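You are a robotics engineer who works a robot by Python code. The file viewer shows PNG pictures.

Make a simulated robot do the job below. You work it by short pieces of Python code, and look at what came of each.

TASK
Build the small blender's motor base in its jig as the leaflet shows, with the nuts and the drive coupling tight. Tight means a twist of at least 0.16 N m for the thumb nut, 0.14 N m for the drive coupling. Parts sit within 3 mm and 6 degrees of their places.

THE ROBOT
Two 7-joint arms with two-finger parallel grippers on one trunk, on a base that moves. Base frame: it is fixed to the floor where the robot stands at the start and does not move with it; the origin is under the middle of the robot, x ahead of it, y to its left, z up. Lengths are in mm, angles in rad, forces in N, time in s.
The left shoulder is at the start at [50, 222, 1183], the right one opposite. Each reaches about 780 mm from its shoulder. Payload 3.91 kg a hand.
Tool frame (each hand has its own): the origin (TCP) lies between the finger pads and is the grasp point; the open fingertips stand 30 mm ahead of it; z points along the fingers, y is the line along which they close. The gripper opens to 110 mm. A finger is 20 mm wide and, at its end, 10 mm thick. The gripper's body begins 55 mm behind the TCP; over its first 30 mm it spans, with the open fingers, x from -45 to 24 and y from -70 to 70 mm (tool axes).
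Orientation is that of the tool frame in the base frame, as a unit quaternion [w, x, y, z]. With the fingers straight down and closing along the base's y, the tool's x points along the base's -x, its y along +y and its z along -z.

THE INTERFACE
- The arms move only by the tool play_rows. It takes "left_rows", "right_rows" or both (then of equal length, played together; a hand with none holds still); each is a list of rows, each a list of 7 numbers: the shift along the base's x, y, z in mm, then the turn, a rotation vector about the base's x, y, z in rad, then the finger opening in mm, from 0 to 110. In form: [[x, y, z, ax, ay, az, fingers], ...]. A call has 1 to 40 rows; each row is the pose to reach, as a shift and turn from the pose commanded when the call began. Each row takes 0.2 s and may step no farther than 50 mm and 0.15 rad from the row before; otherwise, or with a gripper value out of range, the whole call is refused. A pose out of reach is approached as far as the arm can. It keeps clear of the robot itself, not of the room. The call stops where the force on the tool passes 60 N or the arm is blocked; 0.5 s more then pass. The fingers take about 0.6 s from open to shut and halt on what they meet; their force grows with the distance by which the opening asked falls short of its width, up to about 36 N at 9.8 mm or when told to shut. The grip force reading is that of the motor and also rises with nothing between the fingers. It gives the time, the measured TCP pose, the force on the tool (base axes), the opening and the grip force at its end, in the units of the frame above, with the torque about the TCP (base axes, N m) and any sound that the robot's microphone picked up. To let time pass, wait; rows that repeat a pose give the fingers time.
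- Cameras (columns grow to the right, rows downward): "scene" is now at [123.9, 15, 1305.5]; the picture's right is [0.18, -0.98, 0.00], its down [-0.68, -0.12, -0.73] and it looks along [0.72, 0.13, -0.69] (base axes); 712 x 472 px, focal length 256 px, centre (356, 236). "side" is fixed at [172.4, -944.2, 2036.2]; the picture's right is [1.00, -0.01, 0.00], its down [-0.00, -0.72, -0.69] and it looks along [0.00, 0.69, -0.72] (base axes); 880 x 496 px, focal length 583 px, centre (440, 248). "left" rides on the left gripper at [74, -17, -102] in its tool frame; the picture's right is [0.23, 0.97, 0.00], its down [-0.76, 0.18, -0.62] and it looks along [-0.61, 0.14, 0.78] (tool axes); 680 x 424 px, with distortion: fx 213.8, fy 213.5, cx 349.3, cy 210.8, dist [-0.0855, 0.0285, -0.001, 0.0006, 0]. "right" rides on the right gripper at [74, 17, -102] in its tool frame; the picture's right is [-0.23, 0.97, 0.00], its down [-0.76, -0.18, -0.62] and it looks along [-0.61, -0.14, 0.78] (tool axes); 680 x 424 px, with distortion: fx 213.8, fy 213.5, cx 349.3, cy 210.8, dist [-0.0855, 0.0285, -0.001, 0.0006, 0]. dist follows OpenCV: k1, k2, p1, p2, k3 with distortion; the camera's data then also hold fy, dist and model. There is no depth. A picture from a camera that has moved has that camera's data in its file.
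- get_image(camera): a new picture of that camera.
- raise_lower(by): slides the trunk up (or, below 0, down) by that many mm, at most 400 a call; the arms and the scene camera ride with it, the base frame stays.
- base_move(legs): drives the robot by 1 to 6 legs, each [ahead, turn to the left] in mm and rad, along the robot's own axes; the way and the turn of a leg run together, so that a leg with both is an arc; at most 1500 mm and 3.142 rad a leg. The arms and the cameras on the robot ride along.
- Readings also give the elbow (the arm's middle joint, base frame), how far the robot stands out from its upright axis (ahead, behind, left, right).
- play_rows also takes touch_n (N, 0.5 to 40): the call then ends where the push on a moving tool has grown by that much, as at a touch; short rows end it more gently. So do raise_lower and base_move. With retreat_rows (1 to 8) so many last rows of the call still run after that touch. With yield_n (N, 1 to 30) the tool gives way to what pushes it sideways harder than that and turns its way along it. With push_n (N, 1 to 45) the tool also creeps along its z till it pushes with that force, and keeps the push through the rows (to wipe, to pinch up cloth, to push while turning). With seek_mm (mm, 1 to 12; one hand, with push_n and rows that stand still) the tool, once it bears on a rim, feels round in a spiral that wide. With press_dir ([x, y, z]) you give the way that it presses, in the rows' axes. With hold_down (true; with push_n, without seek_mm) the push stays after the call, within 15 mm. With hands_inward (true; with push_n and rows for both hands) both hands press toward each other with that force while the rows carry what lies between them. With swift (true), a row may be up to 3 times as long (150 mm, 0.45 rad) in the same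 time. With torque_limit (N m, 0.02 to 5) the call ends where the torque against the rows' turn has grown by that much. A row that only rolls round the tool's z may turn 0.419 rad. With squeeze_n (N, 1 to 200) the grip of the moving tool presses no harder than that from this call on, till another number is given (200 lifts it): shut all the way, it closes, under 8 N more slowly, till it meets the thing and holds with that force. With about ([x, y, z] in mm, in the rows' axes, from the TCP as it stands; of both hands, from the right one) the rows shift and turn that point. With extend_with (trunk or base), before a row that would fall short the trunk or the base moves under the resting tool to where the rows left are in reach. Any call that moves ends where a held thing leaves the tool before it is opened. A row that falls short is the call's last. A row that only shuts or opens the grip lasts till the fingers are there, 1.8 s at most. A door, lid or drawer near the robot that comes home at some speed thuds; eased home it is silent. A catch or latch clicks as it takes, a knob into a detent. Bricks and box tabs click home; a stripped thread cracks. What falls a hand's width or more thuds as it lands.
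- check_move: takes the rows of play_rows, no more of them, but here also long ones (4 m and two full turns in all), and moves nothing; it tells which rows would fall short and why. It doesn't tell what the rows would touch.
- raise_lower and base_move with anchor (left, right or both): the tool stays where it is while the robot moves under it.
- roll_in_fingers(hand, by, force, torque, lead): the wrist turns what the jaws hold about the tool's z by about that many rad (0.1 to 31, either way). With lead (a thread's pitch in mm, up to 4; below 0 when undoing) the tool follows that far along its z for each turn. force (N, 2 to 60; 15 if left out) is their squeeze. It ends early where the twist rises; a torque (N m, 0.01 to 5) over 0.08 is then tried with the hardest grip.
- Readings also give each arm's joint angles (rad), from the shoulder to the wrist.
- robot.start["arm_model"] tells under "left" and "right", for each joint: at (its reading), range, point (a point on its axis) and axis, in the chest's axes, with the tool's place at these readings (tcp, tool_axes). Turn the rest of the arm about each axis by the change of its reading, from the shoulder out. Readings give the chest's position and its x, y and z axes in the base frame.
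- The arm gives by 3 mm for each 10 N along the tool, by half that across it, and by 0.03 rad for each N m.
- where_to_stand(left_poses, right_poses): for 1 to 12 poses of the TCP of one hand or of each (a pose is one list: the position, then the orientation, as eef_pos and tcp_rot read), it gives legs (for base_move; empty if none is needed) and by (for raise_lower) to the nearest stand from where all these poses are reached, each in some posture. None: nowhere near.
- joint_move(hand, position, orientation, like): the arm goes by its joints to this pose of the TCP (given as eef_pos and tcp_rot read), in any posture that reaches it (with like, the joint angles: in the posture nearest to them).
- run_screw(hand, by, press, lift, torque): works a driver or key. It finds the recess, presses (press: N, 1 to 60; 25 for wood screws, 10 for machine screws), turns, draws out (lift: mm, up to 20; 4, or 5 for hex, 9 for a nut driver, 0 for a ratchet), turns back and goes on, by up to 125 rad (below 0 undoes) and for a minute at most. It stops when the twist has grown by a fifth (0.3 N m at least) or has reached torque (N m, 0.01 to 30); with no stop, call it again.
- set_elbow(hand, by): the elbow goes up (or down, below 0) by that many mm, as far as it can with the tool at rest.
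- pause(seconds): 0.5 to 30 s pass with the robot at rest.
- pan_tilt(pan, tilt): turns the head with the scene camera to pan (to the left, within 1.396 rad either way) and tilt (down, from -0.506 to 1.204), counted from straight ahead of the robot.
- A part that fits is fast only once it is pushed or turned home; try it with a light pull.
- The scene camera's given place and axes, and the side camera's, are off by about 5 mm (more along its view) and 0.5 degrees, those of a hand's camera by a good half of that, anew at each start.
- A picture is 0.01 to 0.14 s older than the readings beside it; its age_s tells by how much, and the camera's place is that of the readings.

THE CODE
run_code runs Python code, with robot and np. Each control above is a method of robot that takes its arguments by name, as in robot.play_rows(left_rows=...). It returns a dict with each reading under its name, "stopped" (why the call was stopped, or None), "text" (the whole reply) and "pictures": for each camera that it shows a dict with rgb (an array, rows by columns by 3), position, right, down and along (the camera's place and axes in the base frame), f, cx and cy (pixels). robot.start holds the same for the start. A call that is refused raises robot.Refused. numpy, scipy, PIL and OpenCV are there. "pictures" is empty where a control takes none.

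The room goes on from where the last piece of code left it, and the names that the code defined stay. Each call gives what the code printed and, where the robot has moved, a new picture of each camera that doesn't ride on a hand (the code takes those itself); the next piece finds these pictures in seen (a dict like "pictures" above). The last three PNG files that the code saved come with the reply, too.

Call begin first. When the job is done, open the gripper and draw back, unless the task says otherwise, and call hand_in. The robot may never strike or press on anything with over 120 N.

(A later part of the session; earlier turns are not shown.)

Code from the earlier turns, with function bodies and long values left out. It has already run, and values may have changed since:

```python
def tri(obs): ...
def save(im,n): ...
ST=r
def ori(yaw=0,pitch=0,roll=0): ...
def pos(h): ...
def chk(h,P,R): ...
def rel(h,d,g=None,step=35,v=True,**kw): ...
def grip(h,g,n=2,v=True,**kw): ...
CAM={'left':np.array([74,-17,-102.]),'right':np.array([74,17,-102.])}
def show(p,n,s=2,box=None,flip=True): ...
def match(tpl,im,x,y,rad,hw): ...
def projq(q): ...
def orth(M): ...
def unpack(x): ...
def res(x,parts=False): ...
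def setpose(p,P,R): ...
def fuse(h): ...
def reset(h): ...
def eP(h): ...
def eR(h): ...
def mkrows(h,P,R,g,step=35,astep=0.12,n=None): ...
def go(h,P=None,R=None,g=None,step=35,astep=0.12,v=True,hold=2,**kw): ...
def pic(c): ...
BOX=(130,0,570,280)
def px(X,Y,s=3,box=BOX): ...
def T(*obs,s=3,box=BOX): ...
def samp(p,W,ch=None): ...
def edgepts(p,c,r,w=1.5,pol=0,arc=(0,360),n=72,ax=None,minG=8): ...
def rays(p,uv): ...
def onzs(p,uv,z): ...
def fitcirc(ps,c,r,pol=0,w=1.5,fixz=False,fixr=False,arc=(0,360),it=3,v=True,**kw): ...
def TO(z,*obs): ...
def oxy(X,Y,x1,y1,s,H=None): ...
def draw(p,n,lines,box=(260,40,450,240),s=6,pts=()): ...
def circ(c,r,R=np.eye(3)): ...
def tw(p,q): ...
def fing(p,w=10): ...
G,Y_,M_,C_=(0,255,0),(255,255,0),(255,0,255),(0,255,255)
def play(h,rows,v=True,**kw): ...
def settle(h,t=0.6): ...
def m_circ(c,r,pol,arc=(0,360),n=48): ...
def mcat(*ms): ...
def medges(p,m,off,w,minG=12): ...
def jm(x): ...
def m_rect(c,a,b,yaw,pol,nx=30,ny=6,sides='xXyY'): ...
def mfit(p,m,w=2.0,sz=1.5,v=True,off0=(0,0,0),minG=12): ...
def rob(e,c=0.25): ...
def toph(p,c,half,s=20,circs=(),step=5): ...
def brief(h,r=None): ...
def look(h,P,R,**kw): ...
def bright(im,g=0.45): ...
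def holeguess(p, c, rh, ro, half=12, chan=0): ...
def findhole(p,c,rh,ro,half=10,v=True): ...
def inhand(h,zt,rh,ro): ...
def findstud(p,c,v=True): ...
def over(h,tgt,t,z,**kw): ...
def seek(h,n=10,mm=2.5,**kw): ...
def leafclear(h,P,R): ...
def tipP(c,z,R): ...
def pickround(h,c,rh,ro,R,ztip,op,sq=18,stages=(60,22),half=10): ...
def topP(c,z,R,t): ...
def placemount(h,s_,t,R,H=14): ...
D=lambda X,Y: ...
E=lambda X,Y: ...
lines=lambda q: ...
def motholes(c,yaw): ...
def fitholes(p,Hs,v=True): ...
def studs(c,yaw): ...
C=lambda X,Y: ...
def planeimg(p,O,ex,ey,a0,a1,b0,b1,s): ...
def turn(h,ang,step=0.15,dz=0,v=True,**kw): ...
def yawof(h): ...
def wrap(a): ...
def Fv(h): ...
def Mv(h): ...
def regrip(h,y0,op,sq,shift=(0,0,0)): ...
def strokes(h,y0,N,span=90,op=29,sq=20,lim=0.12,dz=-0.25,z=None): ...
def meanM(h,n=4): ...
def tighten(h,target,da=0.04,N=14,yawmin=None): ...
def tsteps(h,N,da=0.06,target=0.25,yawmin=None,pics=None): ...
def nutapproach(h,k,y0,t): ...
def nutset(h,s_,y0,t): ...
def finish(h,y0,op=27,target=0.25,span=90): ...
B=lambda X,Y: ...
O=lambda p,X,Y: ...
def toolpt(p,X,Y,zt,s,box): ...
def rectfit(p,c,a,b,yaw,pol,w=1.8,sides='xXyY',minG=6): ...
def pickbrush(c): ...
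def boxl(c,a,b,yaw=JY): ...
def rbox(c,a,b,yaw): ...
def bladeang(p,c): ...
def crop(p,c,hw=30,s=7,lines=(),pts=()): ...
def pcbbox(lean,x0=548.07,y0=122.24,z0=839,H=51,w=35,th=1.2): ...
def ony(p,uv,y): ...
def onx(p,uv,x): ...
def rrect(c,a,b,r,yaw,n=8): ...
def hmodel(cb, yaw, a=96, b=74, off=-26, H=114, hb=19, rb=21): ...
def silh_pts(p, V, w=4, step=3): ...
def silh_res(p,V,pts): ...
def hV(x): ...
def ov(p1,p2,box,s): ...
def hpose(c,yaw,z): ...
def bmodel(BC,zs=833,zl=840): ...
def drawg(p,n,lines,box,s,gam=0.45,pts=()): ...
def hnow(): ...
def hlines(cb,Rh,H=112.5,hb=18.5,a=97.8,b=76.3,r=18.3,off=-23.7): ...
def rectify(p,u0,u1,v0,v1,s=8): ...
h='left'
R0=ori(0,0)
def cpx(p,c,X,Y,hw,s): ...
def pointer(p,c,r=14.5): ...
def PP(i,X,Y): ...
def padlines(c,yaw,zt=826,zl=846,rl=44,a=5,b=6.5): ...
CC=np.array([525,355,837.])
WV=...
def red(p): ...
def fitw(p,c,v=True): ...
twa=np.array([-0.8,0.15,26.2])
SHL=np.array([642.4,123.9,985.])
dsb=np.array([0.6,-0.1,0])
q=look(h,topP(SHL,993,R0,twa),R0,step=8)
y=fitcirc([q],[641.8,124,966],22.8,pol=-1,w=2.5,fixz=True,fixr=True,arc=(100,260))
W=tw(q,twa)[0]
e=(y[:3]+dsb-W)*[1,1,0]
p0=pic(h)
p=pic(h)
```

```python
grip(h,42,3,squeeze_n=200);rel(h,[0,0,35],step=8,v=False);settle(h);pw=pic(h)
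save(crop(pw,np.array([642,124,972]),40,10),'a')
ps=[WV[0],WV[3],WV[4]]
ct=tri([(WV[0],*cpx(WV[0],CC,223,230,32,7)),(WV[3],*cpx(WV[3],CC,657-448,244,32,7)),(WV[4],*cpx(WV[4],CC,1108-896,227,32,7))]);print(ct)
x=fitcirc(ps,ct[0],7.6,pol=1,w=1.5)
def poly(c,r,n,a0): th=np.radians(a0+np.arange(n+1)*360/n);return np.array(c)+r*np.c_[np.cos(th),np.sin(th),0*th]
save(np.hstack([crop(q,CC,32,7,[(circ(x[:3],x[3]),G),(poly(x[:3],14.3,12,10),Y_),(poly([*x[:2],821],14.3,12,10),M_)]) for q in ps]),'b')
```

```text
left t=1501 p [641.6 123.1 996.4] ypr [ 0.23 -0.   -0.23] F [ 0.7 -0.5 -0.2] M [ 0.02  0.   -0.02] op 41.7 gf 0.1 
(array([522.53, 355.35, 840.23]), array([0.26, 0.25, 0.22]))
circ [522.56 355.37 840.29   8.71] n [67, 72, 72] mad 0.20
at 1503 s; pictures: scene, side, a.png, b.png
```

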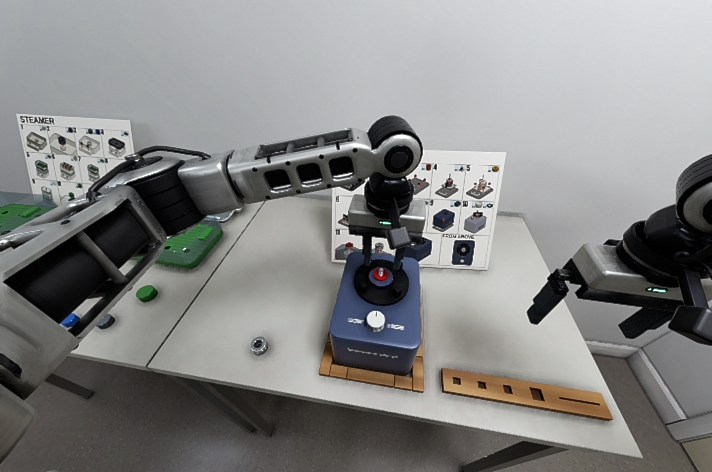

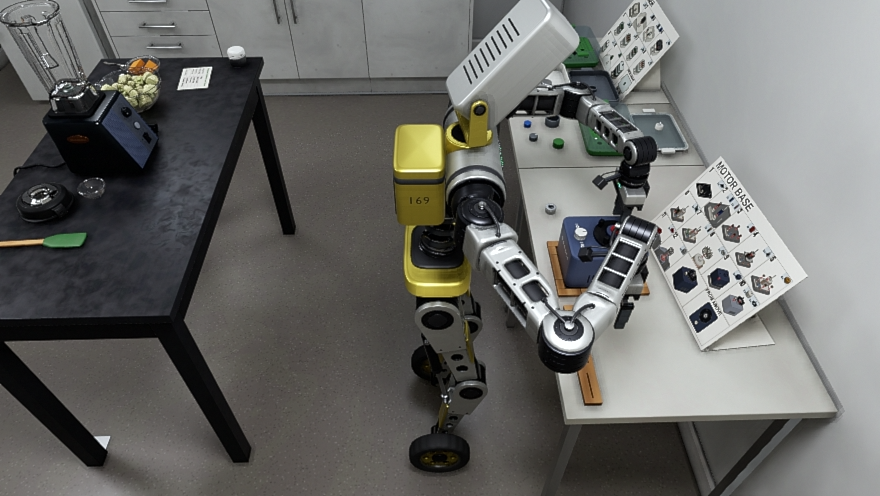

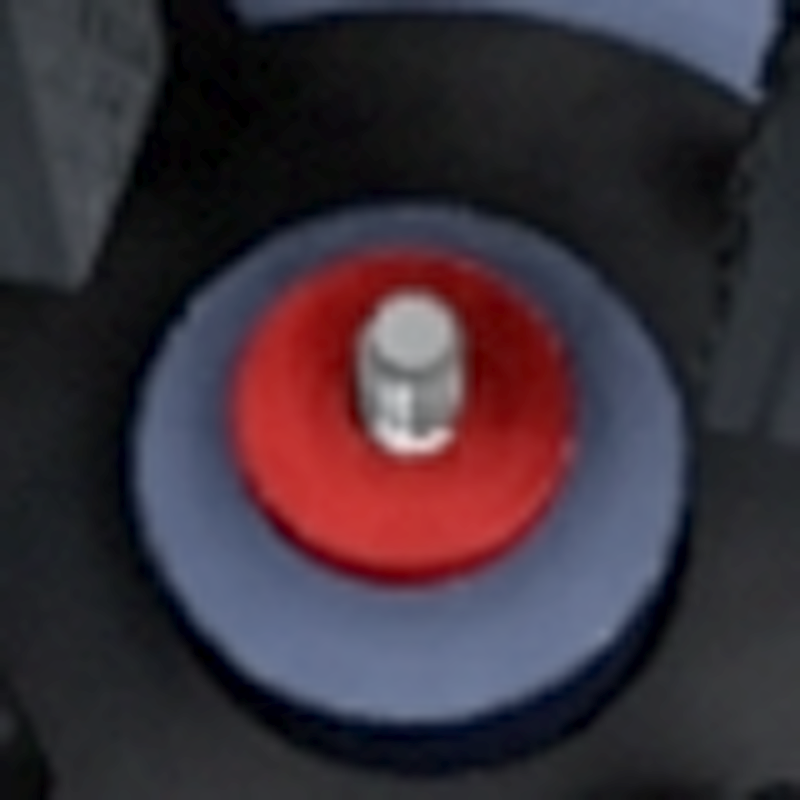

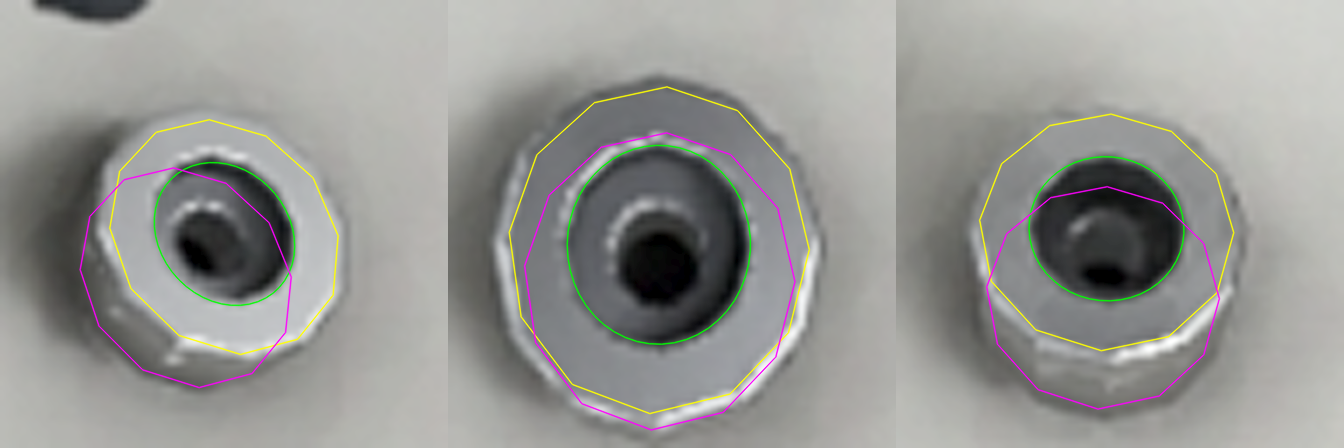

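```python
Rc=ori(-2.5,0)
go(h,[630,200,1060],R0,v=False);go(h,[540,350,1030],Rc,v=False)
c=np.array([522.55,355.35,840.2])
q=look(h,tipP(c,860,Rc),Rc,g=48,step=25);c=fitcirc([q],c,8.6,pol=1,w=2,fixz=True)[:3]
q=look(h,tipP(c,826.5,Rc),Rc,step=6,touch_n=4);c=fitcirc([q],c,8.6,pol=1,w=2,fixz=True)[:3];print(q['R'].T@(c-q['tcp']))
assert not ST['stopped']
cq0=q
grip(h,0,2,squeeze_n=22);t0=eR(h).T@(c-eP(h));rel(h,[0,0,60],step=10,v=False);settle(h);p=pic(h);brief(h)
W=tw(p,t0)[0];x=fitcirc([p],W,8.6,pol=1,w=2,fixz=True);tc=p['R'].T@(x[:3]-p['tcp']);print(t0,tc)
save(np.hstack([crop(cq0,c,36,9,[(circ(c,8.6),G),(poly(c,15.4,12,12.5),Y_),(poly([*c[:2],821],15.4,12,12.5),M_)]),crop(p,x[:3],36,9,[(circ(x[:3],8.6),G),(poly(x[:3],15.4,12,12.5),Y_),(poly(x[:3]-[0,0,19],15.4,12,12.5),M_)])]),'a')
```

```text
circ [523.02 354.47 840.2    8.63] n [72] mad 0.10
circ [522.41 354.44 840.2    8.67] n [72] mad 0.10
[ 1.88 -1.58 17.39]
left t=1511 p [525.5 357.4 858.8] ypr [-2.64 -0.01  0.34] F [-0.1 -1.1  2.3] M [-0.05  0.    0.04] op 31.5 gf 20.5 
left t=1513 p [524.4 358.  917.4] ypr [-2.63 -0.12  0.34] F [ 1.1  0.2 -0.4] M [ 0.01 -0.01  0.01] op 31.5 gf 21.2 
circ [522.28 357.24 900.15   8.68] n [72] mad 0.10
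[ 1.88 -1.58 17.39] [ 2.09  0.01 17.4 ]
at 1513 s; pictures: scene, side, a.png
```

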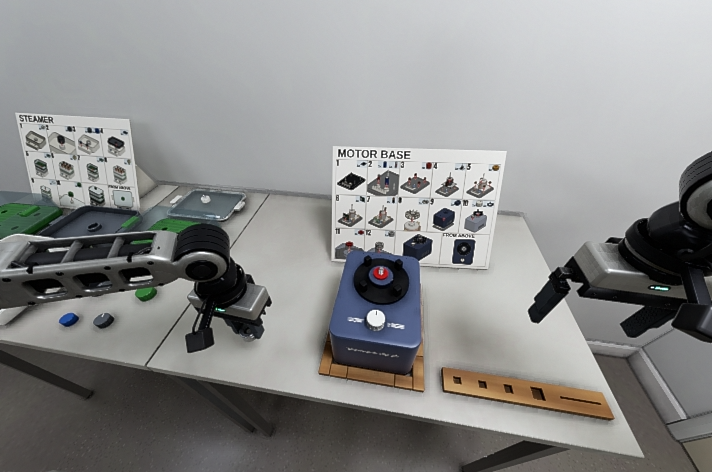

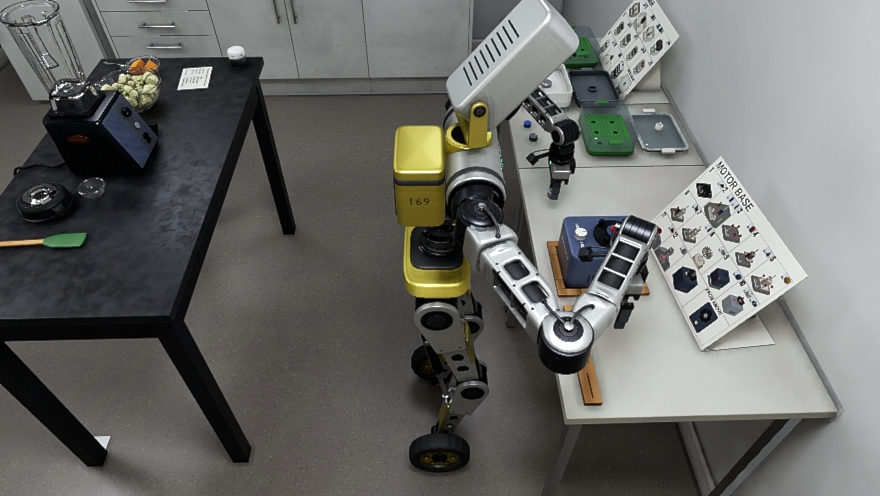

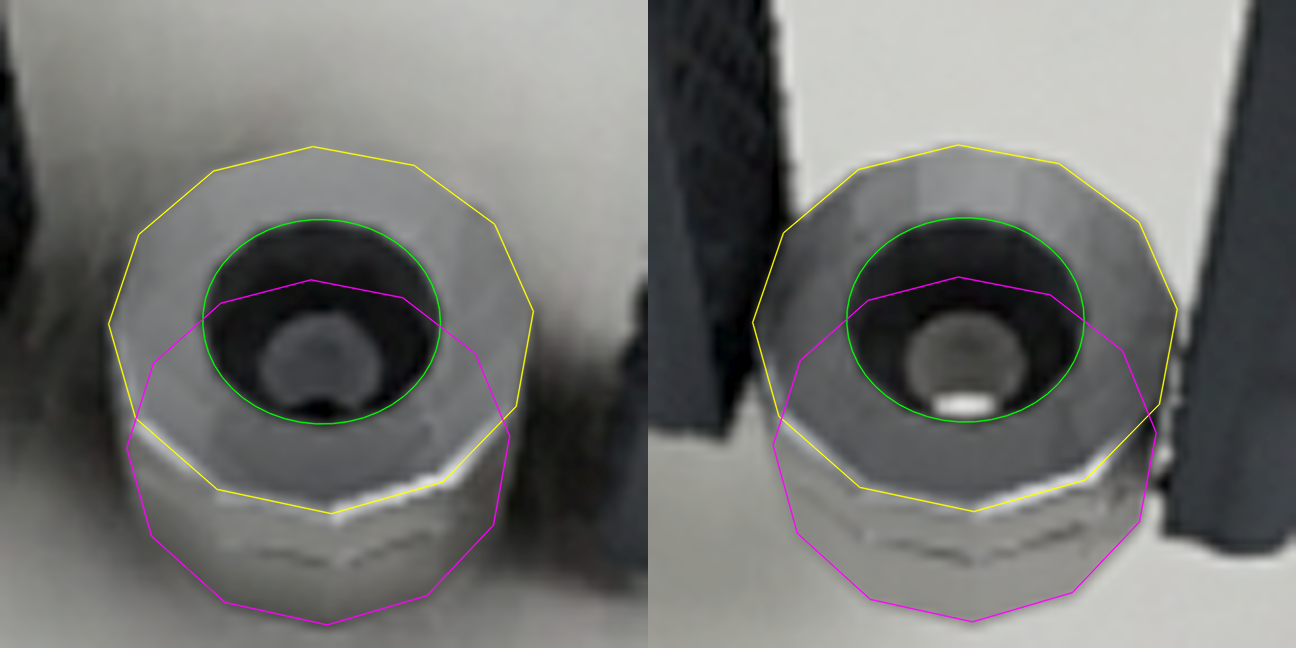

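```python
c=np.array([600,360,840.2])
go(h,topP(c,880,Rc,tc),Rc,step=20,v=False);go(h,topP(c,845,Rc,tc),Rc,step=8,v=False)
rel(h,[0,0,-9],step=0.8,touch_n=2.5);print(eP(h)+eR(h)@tc)
grip(h,44,3,v=False,squeeze_n=200)
for k in range(3):
    settle(h);q=pic(h);W=tw(q,tc)[0];x=fitcirc([q],W,8.65,pol=1,w=2.5,fixz=True);tc=q['R'].T@(x[:3]-q['tcp']);print(tc)
    if np.abs(tc[:2]).max()<0.35: break
    rel(h,q['R']@[tc[0],tc[1],0],v=False);tc[:2]=0
grip(h,0,2,squeeze_n=22);rel(h,[0,0,60],step=10,v=False);settle(h);p=pic(h);brief(h)
W=tw(p,tc)[0];x=fitcirc([p],W,8.6,pol=1,w=2,fixz=True);tc=p['R'].T@(x[:3]-p['tcp']);print(tc)
save(crop(p,x[:3],40,9,[(circ(x[:3],8.6),G),(poly(x[:3],15.9,12,12.5),Y_),(poly(x[:3]-[0,0,19],15.9,12,12.5),M_)]),'a')
```

```text
left t=1518 p [602.2 360.  857.3] ypr [-2.64 -0.11 -0.  ] F [0.4 0.3 0.5] M [0.04 0.01 0.03] op 31.5 gf 20.9 STOP stopped in row 8 (left hand): the force on the tool changed by as much as was asked; the commanded pose now lies on the row's line, as far a
[600.08 360.11 839.9 ]
circ [599.96 359.81 839.8    8.69] n [72] mad 0.09
[ 2.33 -0.5  17.4 ]
circ [599.37 360.11 839.86   8.67] n [72] mad 0.10
[ 0.33 -0.08 17.4 ]
left t=1522 p [599.6 360.7 857.2] ypr [-2.64 -0.11 -0.  ] F [0.3 0.8 0.3] M [ 0.   -0.01 -0.02] op 31.6 gf 20.7 
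left t=1524 p [599.5 360.7 917.1] ypr [-2.64 -0.11 -0.  ] F [-0.4  0.4 -1. ] M [-0.05  0.    0.  ] op 31.6 gf 21.3 
circ [599.27 360.4  900.16   8.66] n [72] mad 0.09
[ 0.32 -0.02 17.4 ]
at 1524 s; pictures: scene, side, a.png
```

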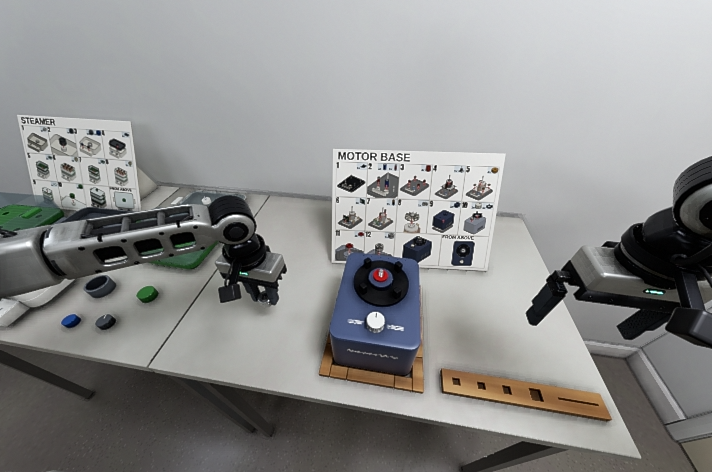

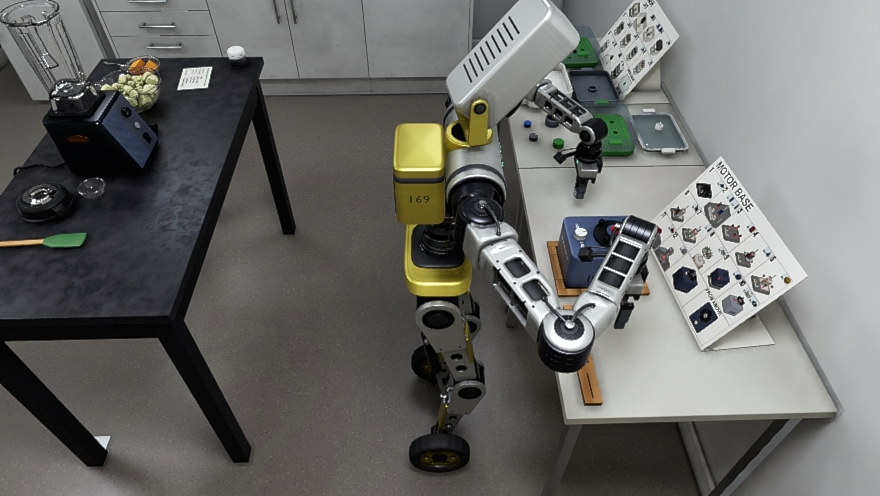

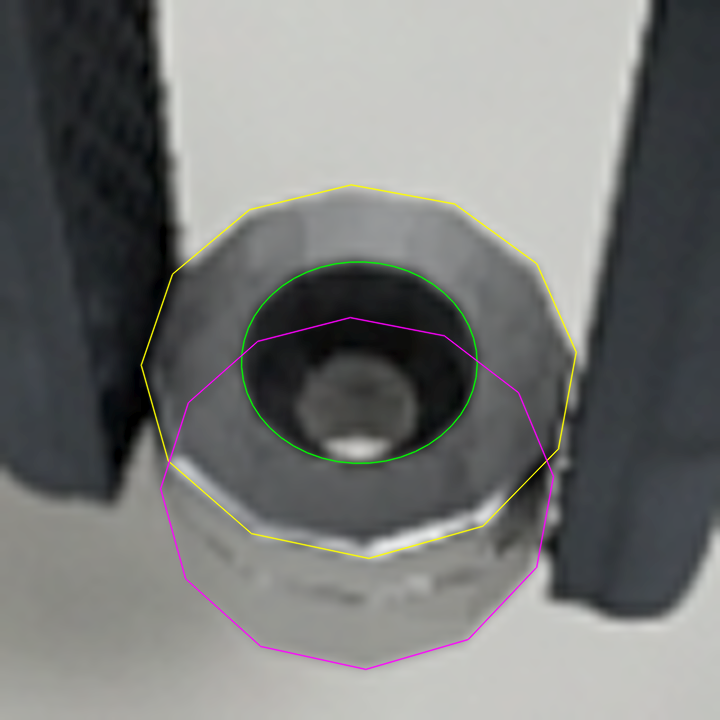

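```python
go(h,[600,330,1065],R0,v=False);go(h,topP(SHL,1045,R0,tc),R0,v=False)
q=look(h,topP(SHL,1013,R0,tc),R0,step=8)
def bossoff(q,t):
    a=np.degrees(np.arctan2(q['position'][1]-124,q['position'][0]-642))
    y=fitcirc([q],[641.8,124,966],22.8,pol=-1,w=2.5,fixz=True,fixr=True,arc=(a-80,a+80));W=tw(q,t)[0];return (y[:3]+dsb-W)*[1,1,0]
e=bossoff(q,tc);print(e);assert np.linalg.norm(e)<3
rel(h,e+[0,0,-6],step=3,v=False);settle(h);q=pic(h);e=bossoff(q,tc);print(e,tw(q,tc)[0])
rel(h,e+[0,0,-0.5],v=False)
rel(h,[0,0,-14],step=0.8,touch_n=2.5);print(eP(h)+eR(h)@tc)
p=pic(h);print(bossoff(p,tc));save(crop(p,tw(p,tc)[0]-[0,0,10],45,9),'a')
```

```text
circ [641.21 123.28 966.    22.8 ] n [72] mad 0.10
[ 0.75 -0.02 -0.  ]
circ [641.51 122.58 966.    22.8 ] n [72] mad 0.10
[-0.3  -1.14 -0.  ] [ 642.41  123.62 1006.88]
left t=1535 p [ 641.7  122.9 1015.6] ypr [0.11 0.   0.11] F [0.1 0.3 0. ] M [0.   0.05 0.  ] op 31.6 gf 20.6 STOP stopped in row 14 (left hand): the force on the tool changed by as much as was asked; the commanded pose now lies on the row's line, as far 
[641.38 122.91 998.2 ]
circ [640.55 122.71 966.    22.8 ] n [71] mad 0.10
[-0.23 -0.3  -0.  ]
at 1535 s; pictures: scene, side, a.png
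```

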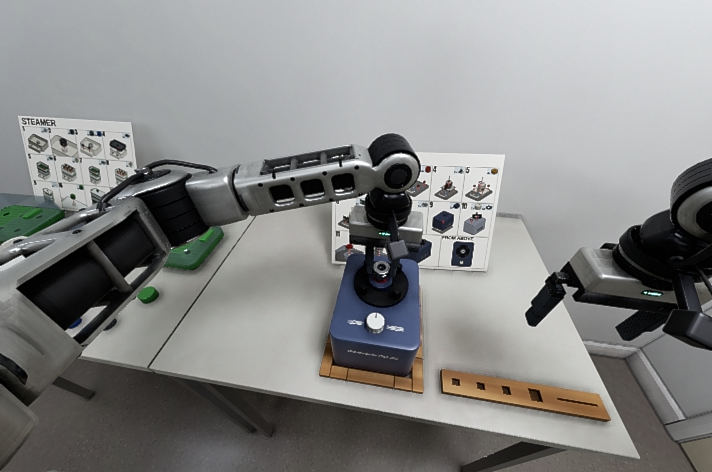

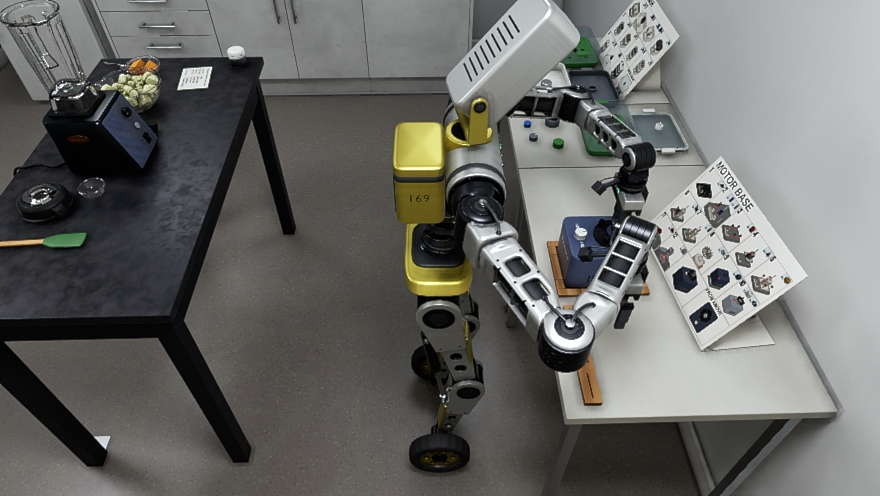

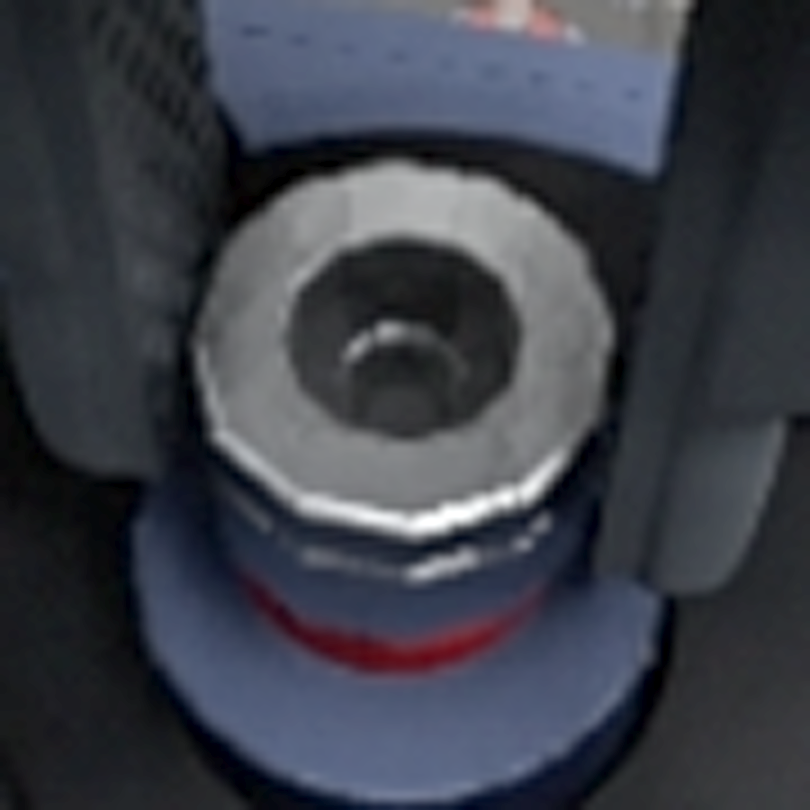

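```python
print(chk(h,eP(h),ori(-120,0))[:150],chk(h,eP(h),ori(90,0))[:150])
play(h,[[0,0,0,0,0,0,0]]*6,push_n=3,press_dir=[0,0,-1])
cp0=pic(h)
for k in range(4):
    r=turn(h,-np.radians(45),step=0.12,push_n=3,press_dir=[0,0,-1],torque_limit=0.12)
    if r['stopped'] or np.linalg.norm(Fv(h))>9: break
p=pic(h);save(np.hstack([crop(cp0,tw(cp0,tc)[0]-[0,0,10],36,9),crop(p,tw(p,tc)[0]-[0,0,10],36,9)]),'a')
```

```text
every row is in reach every row is in reach
left t=1536 p [ 641.7  122.9 1015.6] ypr [0.11 0.11 0.11] F [0.  0.  2.5] M [ 0.05  0.   -0.01] op 31.6 gf 21.2 
left t=1538 p [ 641.7  123.1 1015.4] ypr [-45.18  -0.04   0.11] F [0.6 0.4 2.9] M [-0.02  0.    0.02] op 31.6 gf 21.4 
left t=1540 p [ 641.9  123.2 1015.3] ypr [-89.92   0.08   0.08] F [-0.3 -0.4  3.2] M [ 0.04 -0.03  0.04] op 31.6 gf 22.1 
left t=1542 p [ 642.   123.1 1015.1] ypr [-134.97    0.15    0.06] F [ 0.7 -0.5  3.4] M [-0.04  0.    0.02] op 31.6 gf 21.4 
left t=1543 p [ 641.9  124.1 1015.1] ypr [-179.77   -0.      0.  ] F [-0.2 -0.2  2.2] M [ 0.   -0.05 -0.01] op 31.6 gf 21.2
at 1543 s; pictures: scene, side, a.png
```

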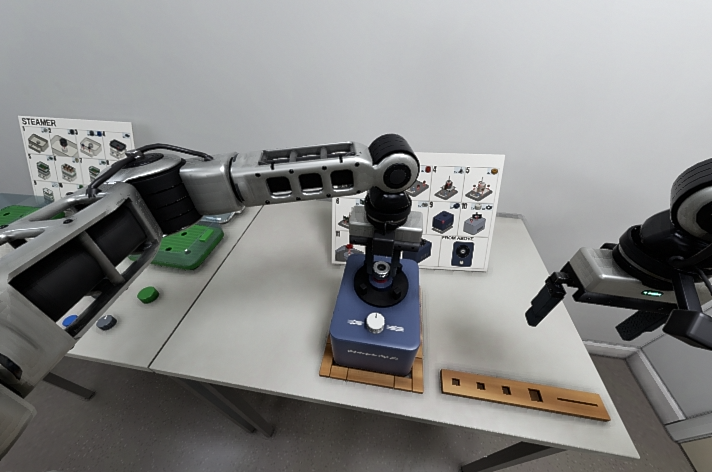

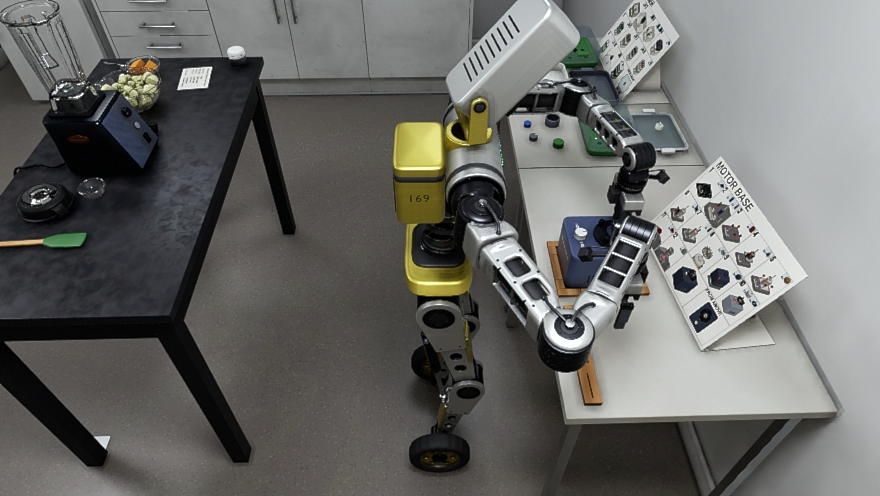

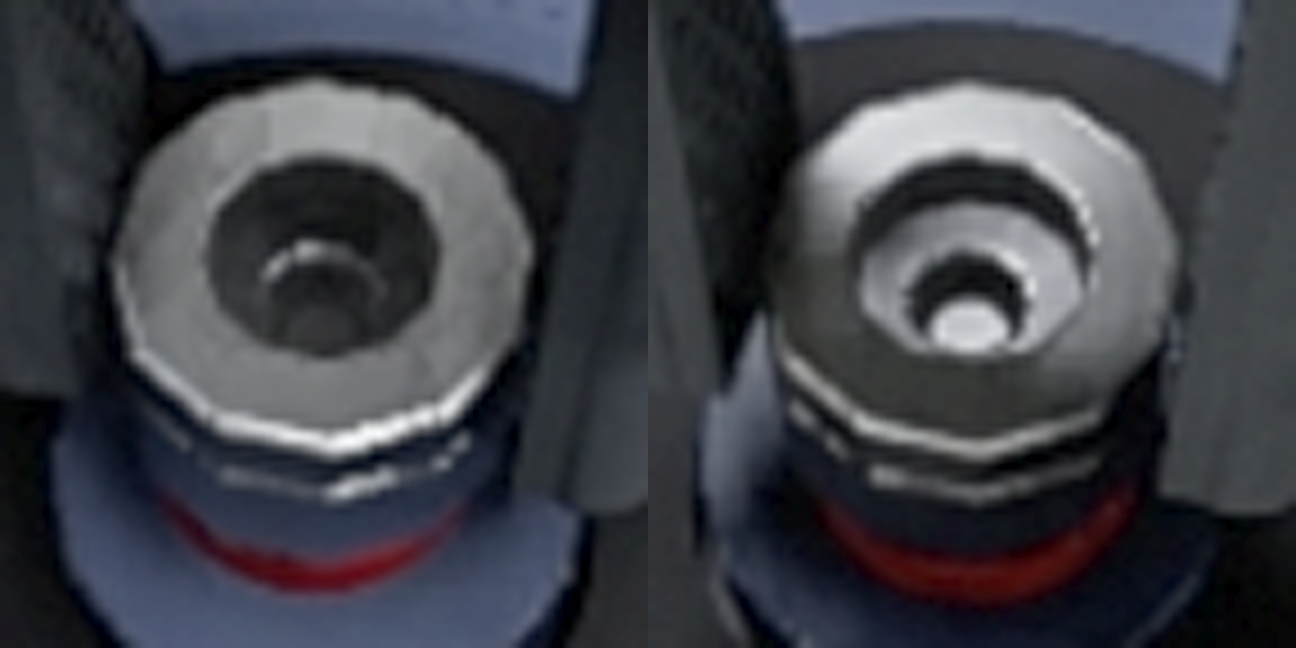

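```python
rel(h,[0,0,2.4],step=0.6);settle(h);brief(h)
rel(h,[0,0,-1.2],step=0.6);settle(h);brief(h)
```

```text
left t=1544 p [ 641.9  124.1 1015.2] ypr [-179.77   -0.      0.  ] F [ 0.7 -0.6 -2.8] M [ 0.01 -0.05 -0.02] op 31.6 gf 21.1 
left t=1545 p [ 641.9  124.1 1015.2] ypr [-179.66    0.11    0.11] F [ 0.   0.6 -2.3] M [-0.04 -0.04  0.  ] op 31.6 gf 21.7 
left t=1545 p [ 641.9  124.1 1015.2] ypr [-179.66    0.11    0.11] F [-0.8  0.2 -3.7] M [-0.01  0.01 -0.03] op 31.6 gf 20.9 
left t=1546 p [ 641.9  124.1 1015.2] ypr [-179.66    0.11    0.11] F [-0.9 -0.1 -2.6] M [ 0.01  0.   -0.03] op 31.6 gf 21.4
at 1546 s; pictures: scene, side
```

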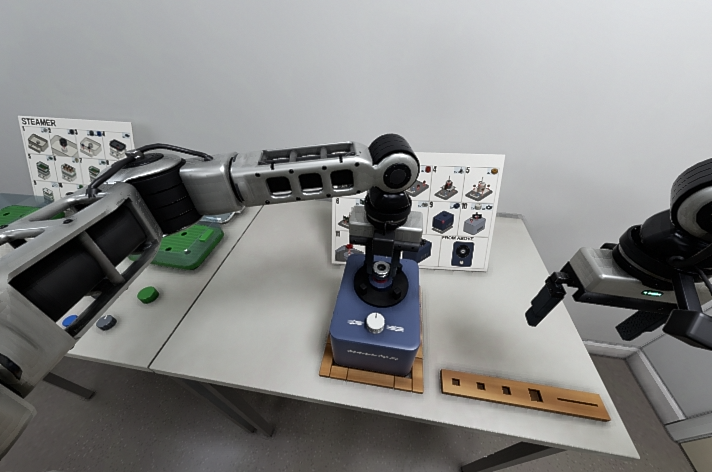

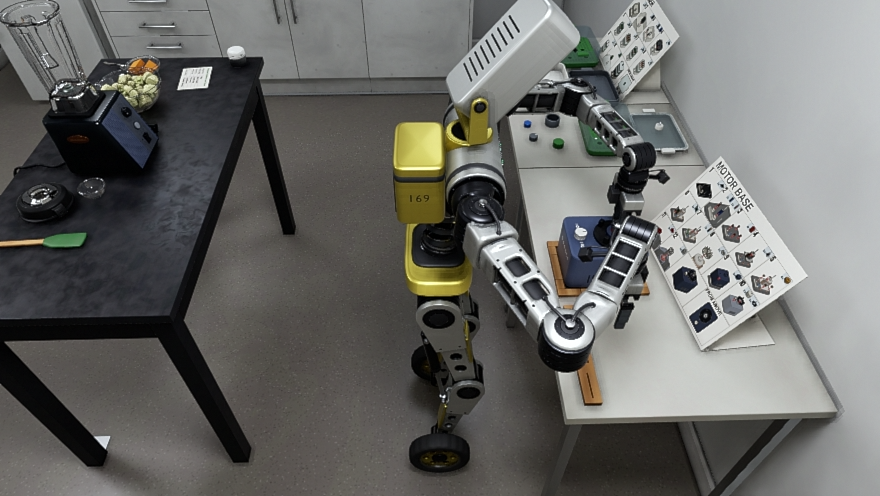

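```python
def cstroke(back,ang=np.pi,lim=0.12,sq=22,dz=-0.55,shift=(0,0,0)):
    grip(h,41,2,v=False)
    n=int(np.ceil(back/0.22));s=np.array(shift,float)
    r=play(h,[[*(s*k/n),0,0,back*k/n,41] for k in range(1,n+1)],v=False)
    if r['stopped'] or np.linalg.norm(Fv(h))>4: brief(h);raise Exception('touch on return')
    settle(h,0.5);q=pic(h);x=fitcirc([q],tw(q,[0,0,17.4])[0],8.65,pol=1,w=2.5,fixz=True,v=False);tq=q['R'].T@(x[:3]-q['tcp'])
    if abs(tq[1])>0.5: rel(h,q['R']@[0,np.clip(tq[1],-1.5,1.5),0],v=False)
    grip(h,0,2,v=False,squeeze_n=sq);f0=Fv(h);o0=ST[h+'_opening'];z0=pos(h)[2]
    r=turn(h,-ang,step=0.13,dz=dz,v=False,torque_limit=lim)
    print('tq',tq[:2],'r %.2f'%x[3],'z0',z0,'p',pos(h),'yaw %.1f'%yawof(h),'op',o0,'F0',f0,'F',Fv(h),'Mz',Mv(h)[2],[l for l in r['text'].split('\n') if 'heard' in l],r['stopped'] or '')
    return r,q
rel(h,[0,0,-1.0],v=False)
CQ=[]
r,q=cstroke(np.radians(210));CQ.append(q)
for k in range(3):
    if r['stopped'] or np.linalg.norm(Fv(h))>9: break
    r,q=cstroke(np.pi);CQ.append(q)
save(np.hstack([crop(q,tw(q,tc)[0]-[0,0,10],32,5) for q in CQ]),'a')
```

```text
tq [1.4  0.39] r 8.60 z0 1015.3 p [ 642.1  124.6 1013.4] yaw -149.9 op 30.7 F0 [-0.4  0.5 -0.5] F [-1.5 -3.  -0.5] Mz 0.02 [] 
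tq [0.83 0.12] r 8.62 z0 1014.1 p [ 641.1  123.6 1013.2] yaw -149.7 op 29.5 F0 [ 0.2  1.5 -0.8] F [-0.4 -0.9  0.4] Mz 0.02 [] 
tq [0.37 0.66] r 8.65 z0 1012.9 p [ 642.9  123.4 1012.3] yaw -150.0 op 29.1 F0 [-0.9  0.2 -0.6] F [-2.8 -0.6  0.8] Mz 0.02 [] 
tq [ 0.63 -0.04] r 8.62 z0 1012.0 p [ 641.9  123.5 1011.7] yaw -150.0 op 29.4 F0 [ 0.3 -0.3  0.8] F [-1.5 -2.7  0.2] Mz 0.02 []
at 1591 s; pictures: scene, side, a.png
```

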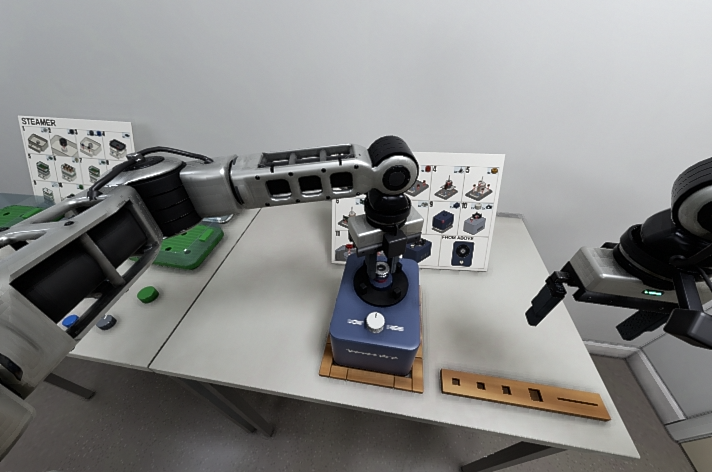

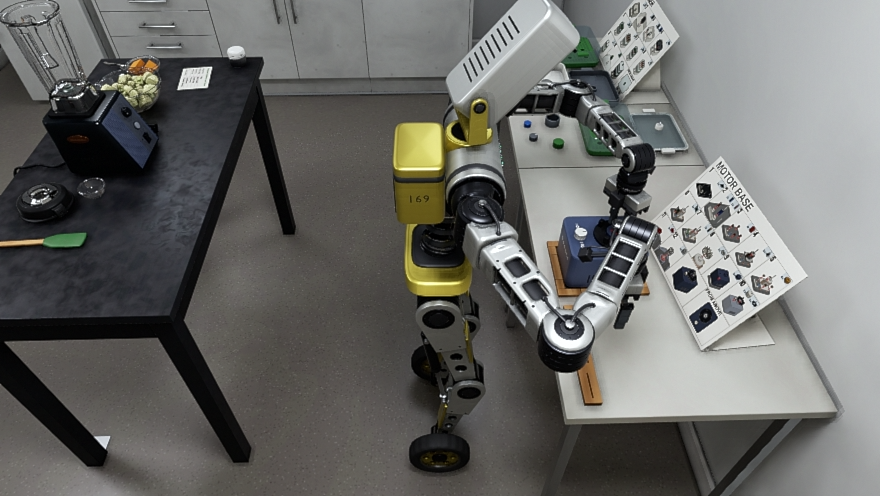

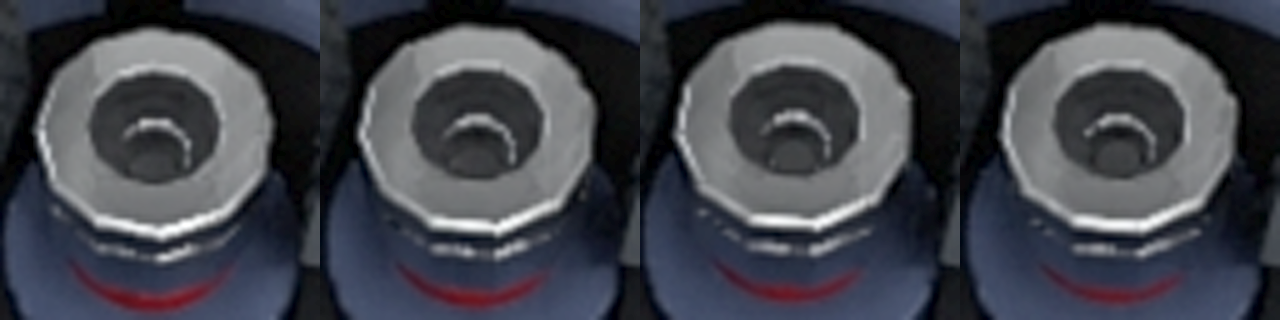

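```python
CQ=[]
for k in range(7):
    r,q=cstroke(np.pi,dz=-0.6);CQ.append(q)
    if r['stopped'] or np.linalg.norm(Fv(h))>9 or Mv(h)[2]>0.09: break
save(np.hstack([crop(q,tw(q,tc)[0]-[0,0,10],32,5) for q in CQ[-4:]]),'a')
```

```text
tq [ 0.69 -0.32] r 8.64 z0 1010.8 p [ 641.6  124.5 1010.9] yaw -149.9 op 29.1 F0 [ 0.  -1.   0.9] F [-0.3 -0.5 -0.4] Mz 0.03 [] 
tq [0.55 0.12] r 8.62 z0 1011.1 p [ 641.7  124.7 1010.5] yaw -149.7 op 29.3 F0 [-0.3 -0.3  0.4] F [-0.4  0.3  0.2] Mz 0.06 [] 
left t=1624 p [ 642.7  124.1 1010.6] ypr [-141.57   -0.07    0.15] F [-0.1  0.3 -0.8] M [ 0.   -0.04 -0.16] op 29.0 gf 21.5 STOP stopped in row 25 (left hand): the torque grew by the amount asked; the commanded pose is now the measured one
tq [ 1.03 -0.21] r 8.60 z0 1012.6 p [ 642.7  124.1 1010.6] yaw -141.6 op 29.0 F0 [-0.6 -0.6 -1.3] F [-0.1  0.3 -0.8] Mz -0.16 [] stopped in row 25 (left hand): the torque grew by the amount asked; the commanded pose is now the measured one
at 1624 s; pictures: scene, side, a.png
```

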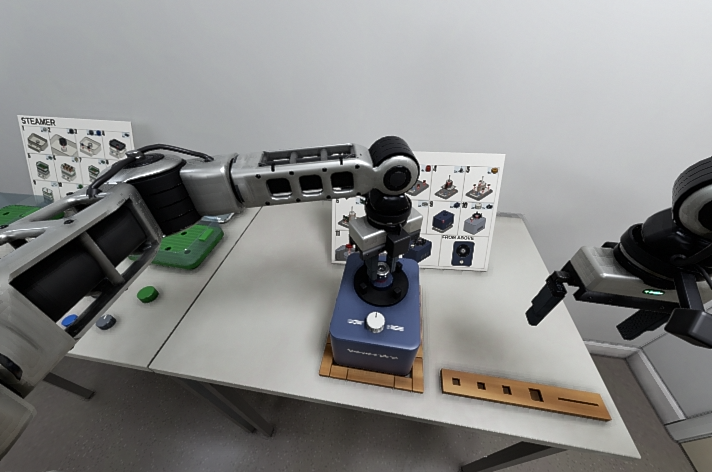

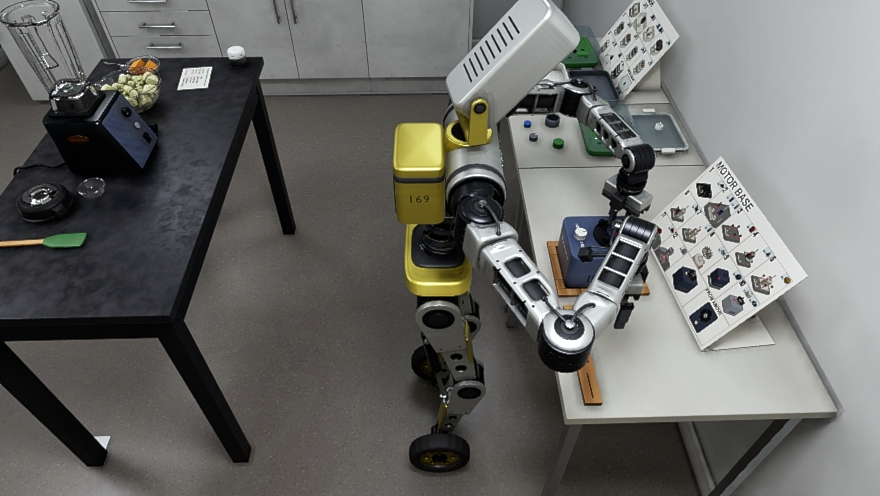

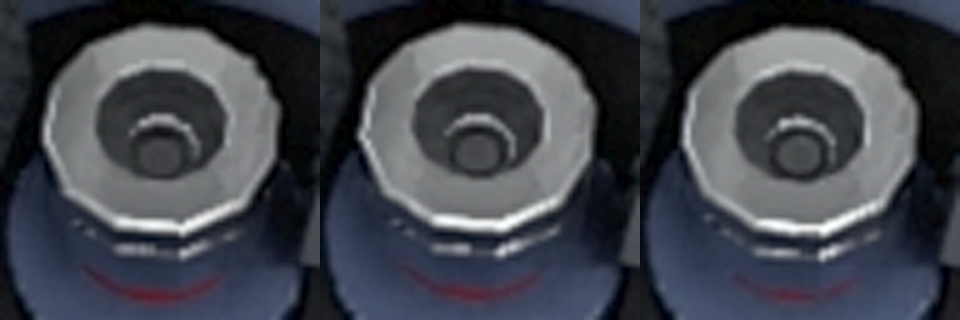

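```python
grip(h,41,2,v=False)
n=10;play(h,[[0,0,-0.8*k/n,0,0,np.radians(150)*k/n,41] for k in range(1,n+1)][:0]+[[0,0,-0.8*k/14,0,0,np.radians(150)*k/14,41] for k in range(1,15)])
settle(h,0.5);q=pic(h);x=fitcirc([q],tw(q,[0,0,17.4])[0],8.65,pol=1,w=2.5,fixz=True,v=False);tq=q['R'].T@(x[:3]-q['tcp']);print(tq)
if abs(tq[1])>0.4: rel(h,q['R']@[0,np.clip(tq[1],-1.5,1.5),0],v=False)
grip(h,0,3,squeeze_n=200);settle(h);brief(h)
TPs=[pic(h)]
res=tsteps(h,30,da=0.05,target=0.21,yawmin=-100,pics=TPs);print(res);brief(h)
save(np.hstack([crop(q,tw(q,tc)[0]-[0,0,10],36,9) for q in (TPs[0],TPs[-1])]),'a')
```

```text
left t=1628 p [ 643.4  122.2 1009.4] ypr [ 9.06 -0.1   0.24] F [-0.3 -0.2  0.3] M [-0.02  0.01  0.02] op 41.2 gf 0.0 
[ 0.34  0.87 17.4 ]
left t=1630 p [ 641.3  124.  1010.3] ypr [ 8.83 -0.11  0.12] F [-0.4 -1.1  0.1] M [-0.01  0.05  0.02] op 31.2 gf 36.0 
left t=1631 p [ 641.3  124.  1010.3] ypr [ 8.83 -0.11  0.12] F [ 0.2 -0.4  0.5] M [-0.02  0.03 -0.01] op 31.2 gf 35.6 
(6 0.09 30.7) (3 0.06 30.6) (0 -0.02 30.0) (-3 -0.14 29.7) (-5 0.10 29.4) (-8 0.20 29.4) (-11 0.23 29.4) (-14 0.23 29.4) 
True
left t=1636 p [ 641.2  124.1 1010.3] ypr [-13.67   0.13  -0.1 ] F [ 1.2 -1.6 -0.1] M [-0.01 -0.01  0.23] op 29.4 gf 35.4
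at 1636 s; pictures: scene, side, a.png
```

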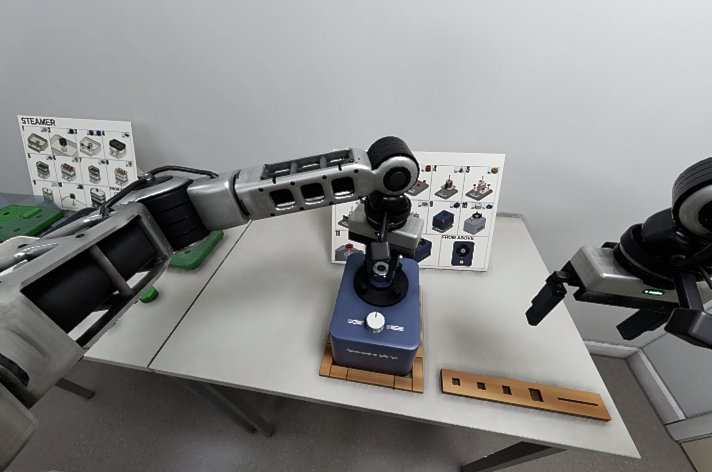

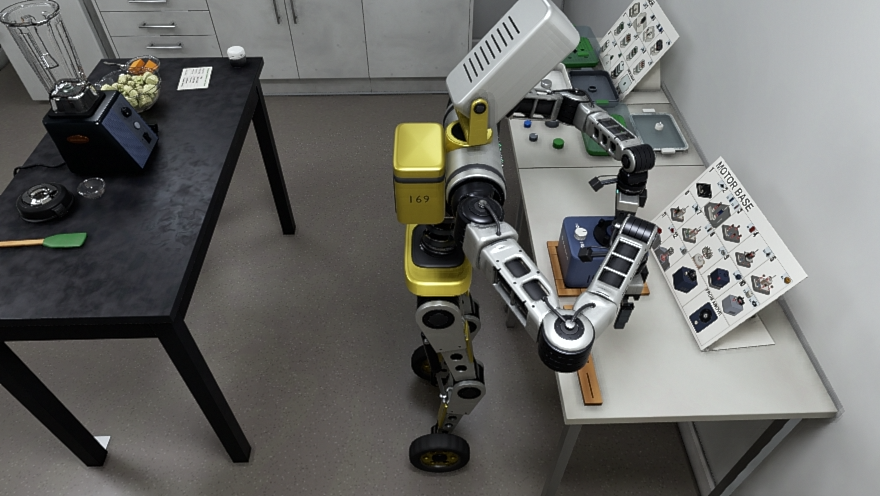

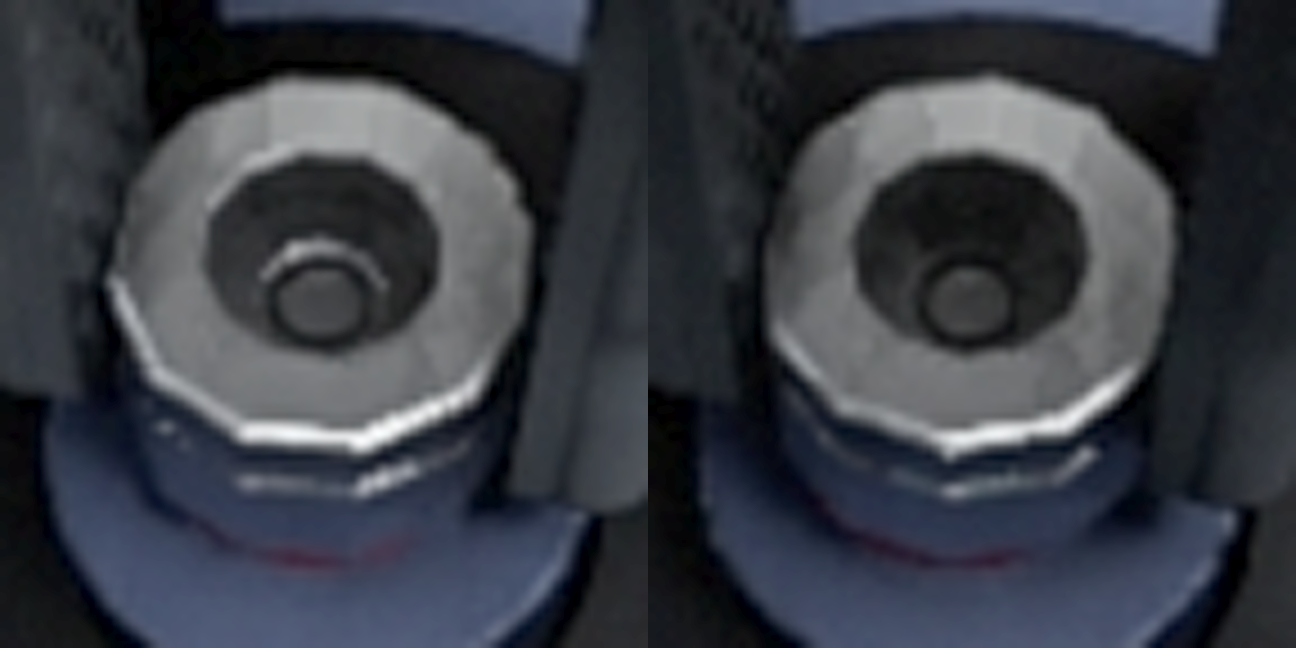

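```python
grip(h,46,3);rel(h,[0,0,50],step=10,v=False);go(h,[600,340,1080],R0,v=False)
h='right'
Rv=ori(60,50);d=np.array([np.cos(np.radians(60)),np.sin(np.radians(60)),0])
Pv=np.array([642,124,0])-100*d+[0,0,984]+Rv@[0,-8,0]
print(Pv,Pv+Rv@CAM[h],[Pv+Rv@[10,s*40,30] for s in (-1,1)])
go(h,[560,-60,1060],Rv,g=56,v=False)
p=look(h,Pv,Rv,step=12,touch_n=4);brief(h)
sv=p
save(crop(p,np.array([642,124,975]),45,11),'a');show(p,'b',3,BOX)
```

```text
left t=1637 p [ 641.3  124.7 1009.5] ypr [-14.25   0.11   0.01] F [-0.1 -0.6  0.2] M [-0.02  0.   -0.03] op 46.5 gf 0.1 
[598.93  33.4  984.  ] [521.35 -66.96 992.88] [array([641.85,  27.73, 957.06]), array([572.56,  67.73, 957.06])]
right t=1649 p [600.   33.6 985.6] ypr [59.63 49.99  0.14] F [-0.4  0.1 -0.3] M [0.01 0.01 0.  ] op 56.2 gf 0.0
at 1649 s; pictures: scene, side, a.png, b.png
```

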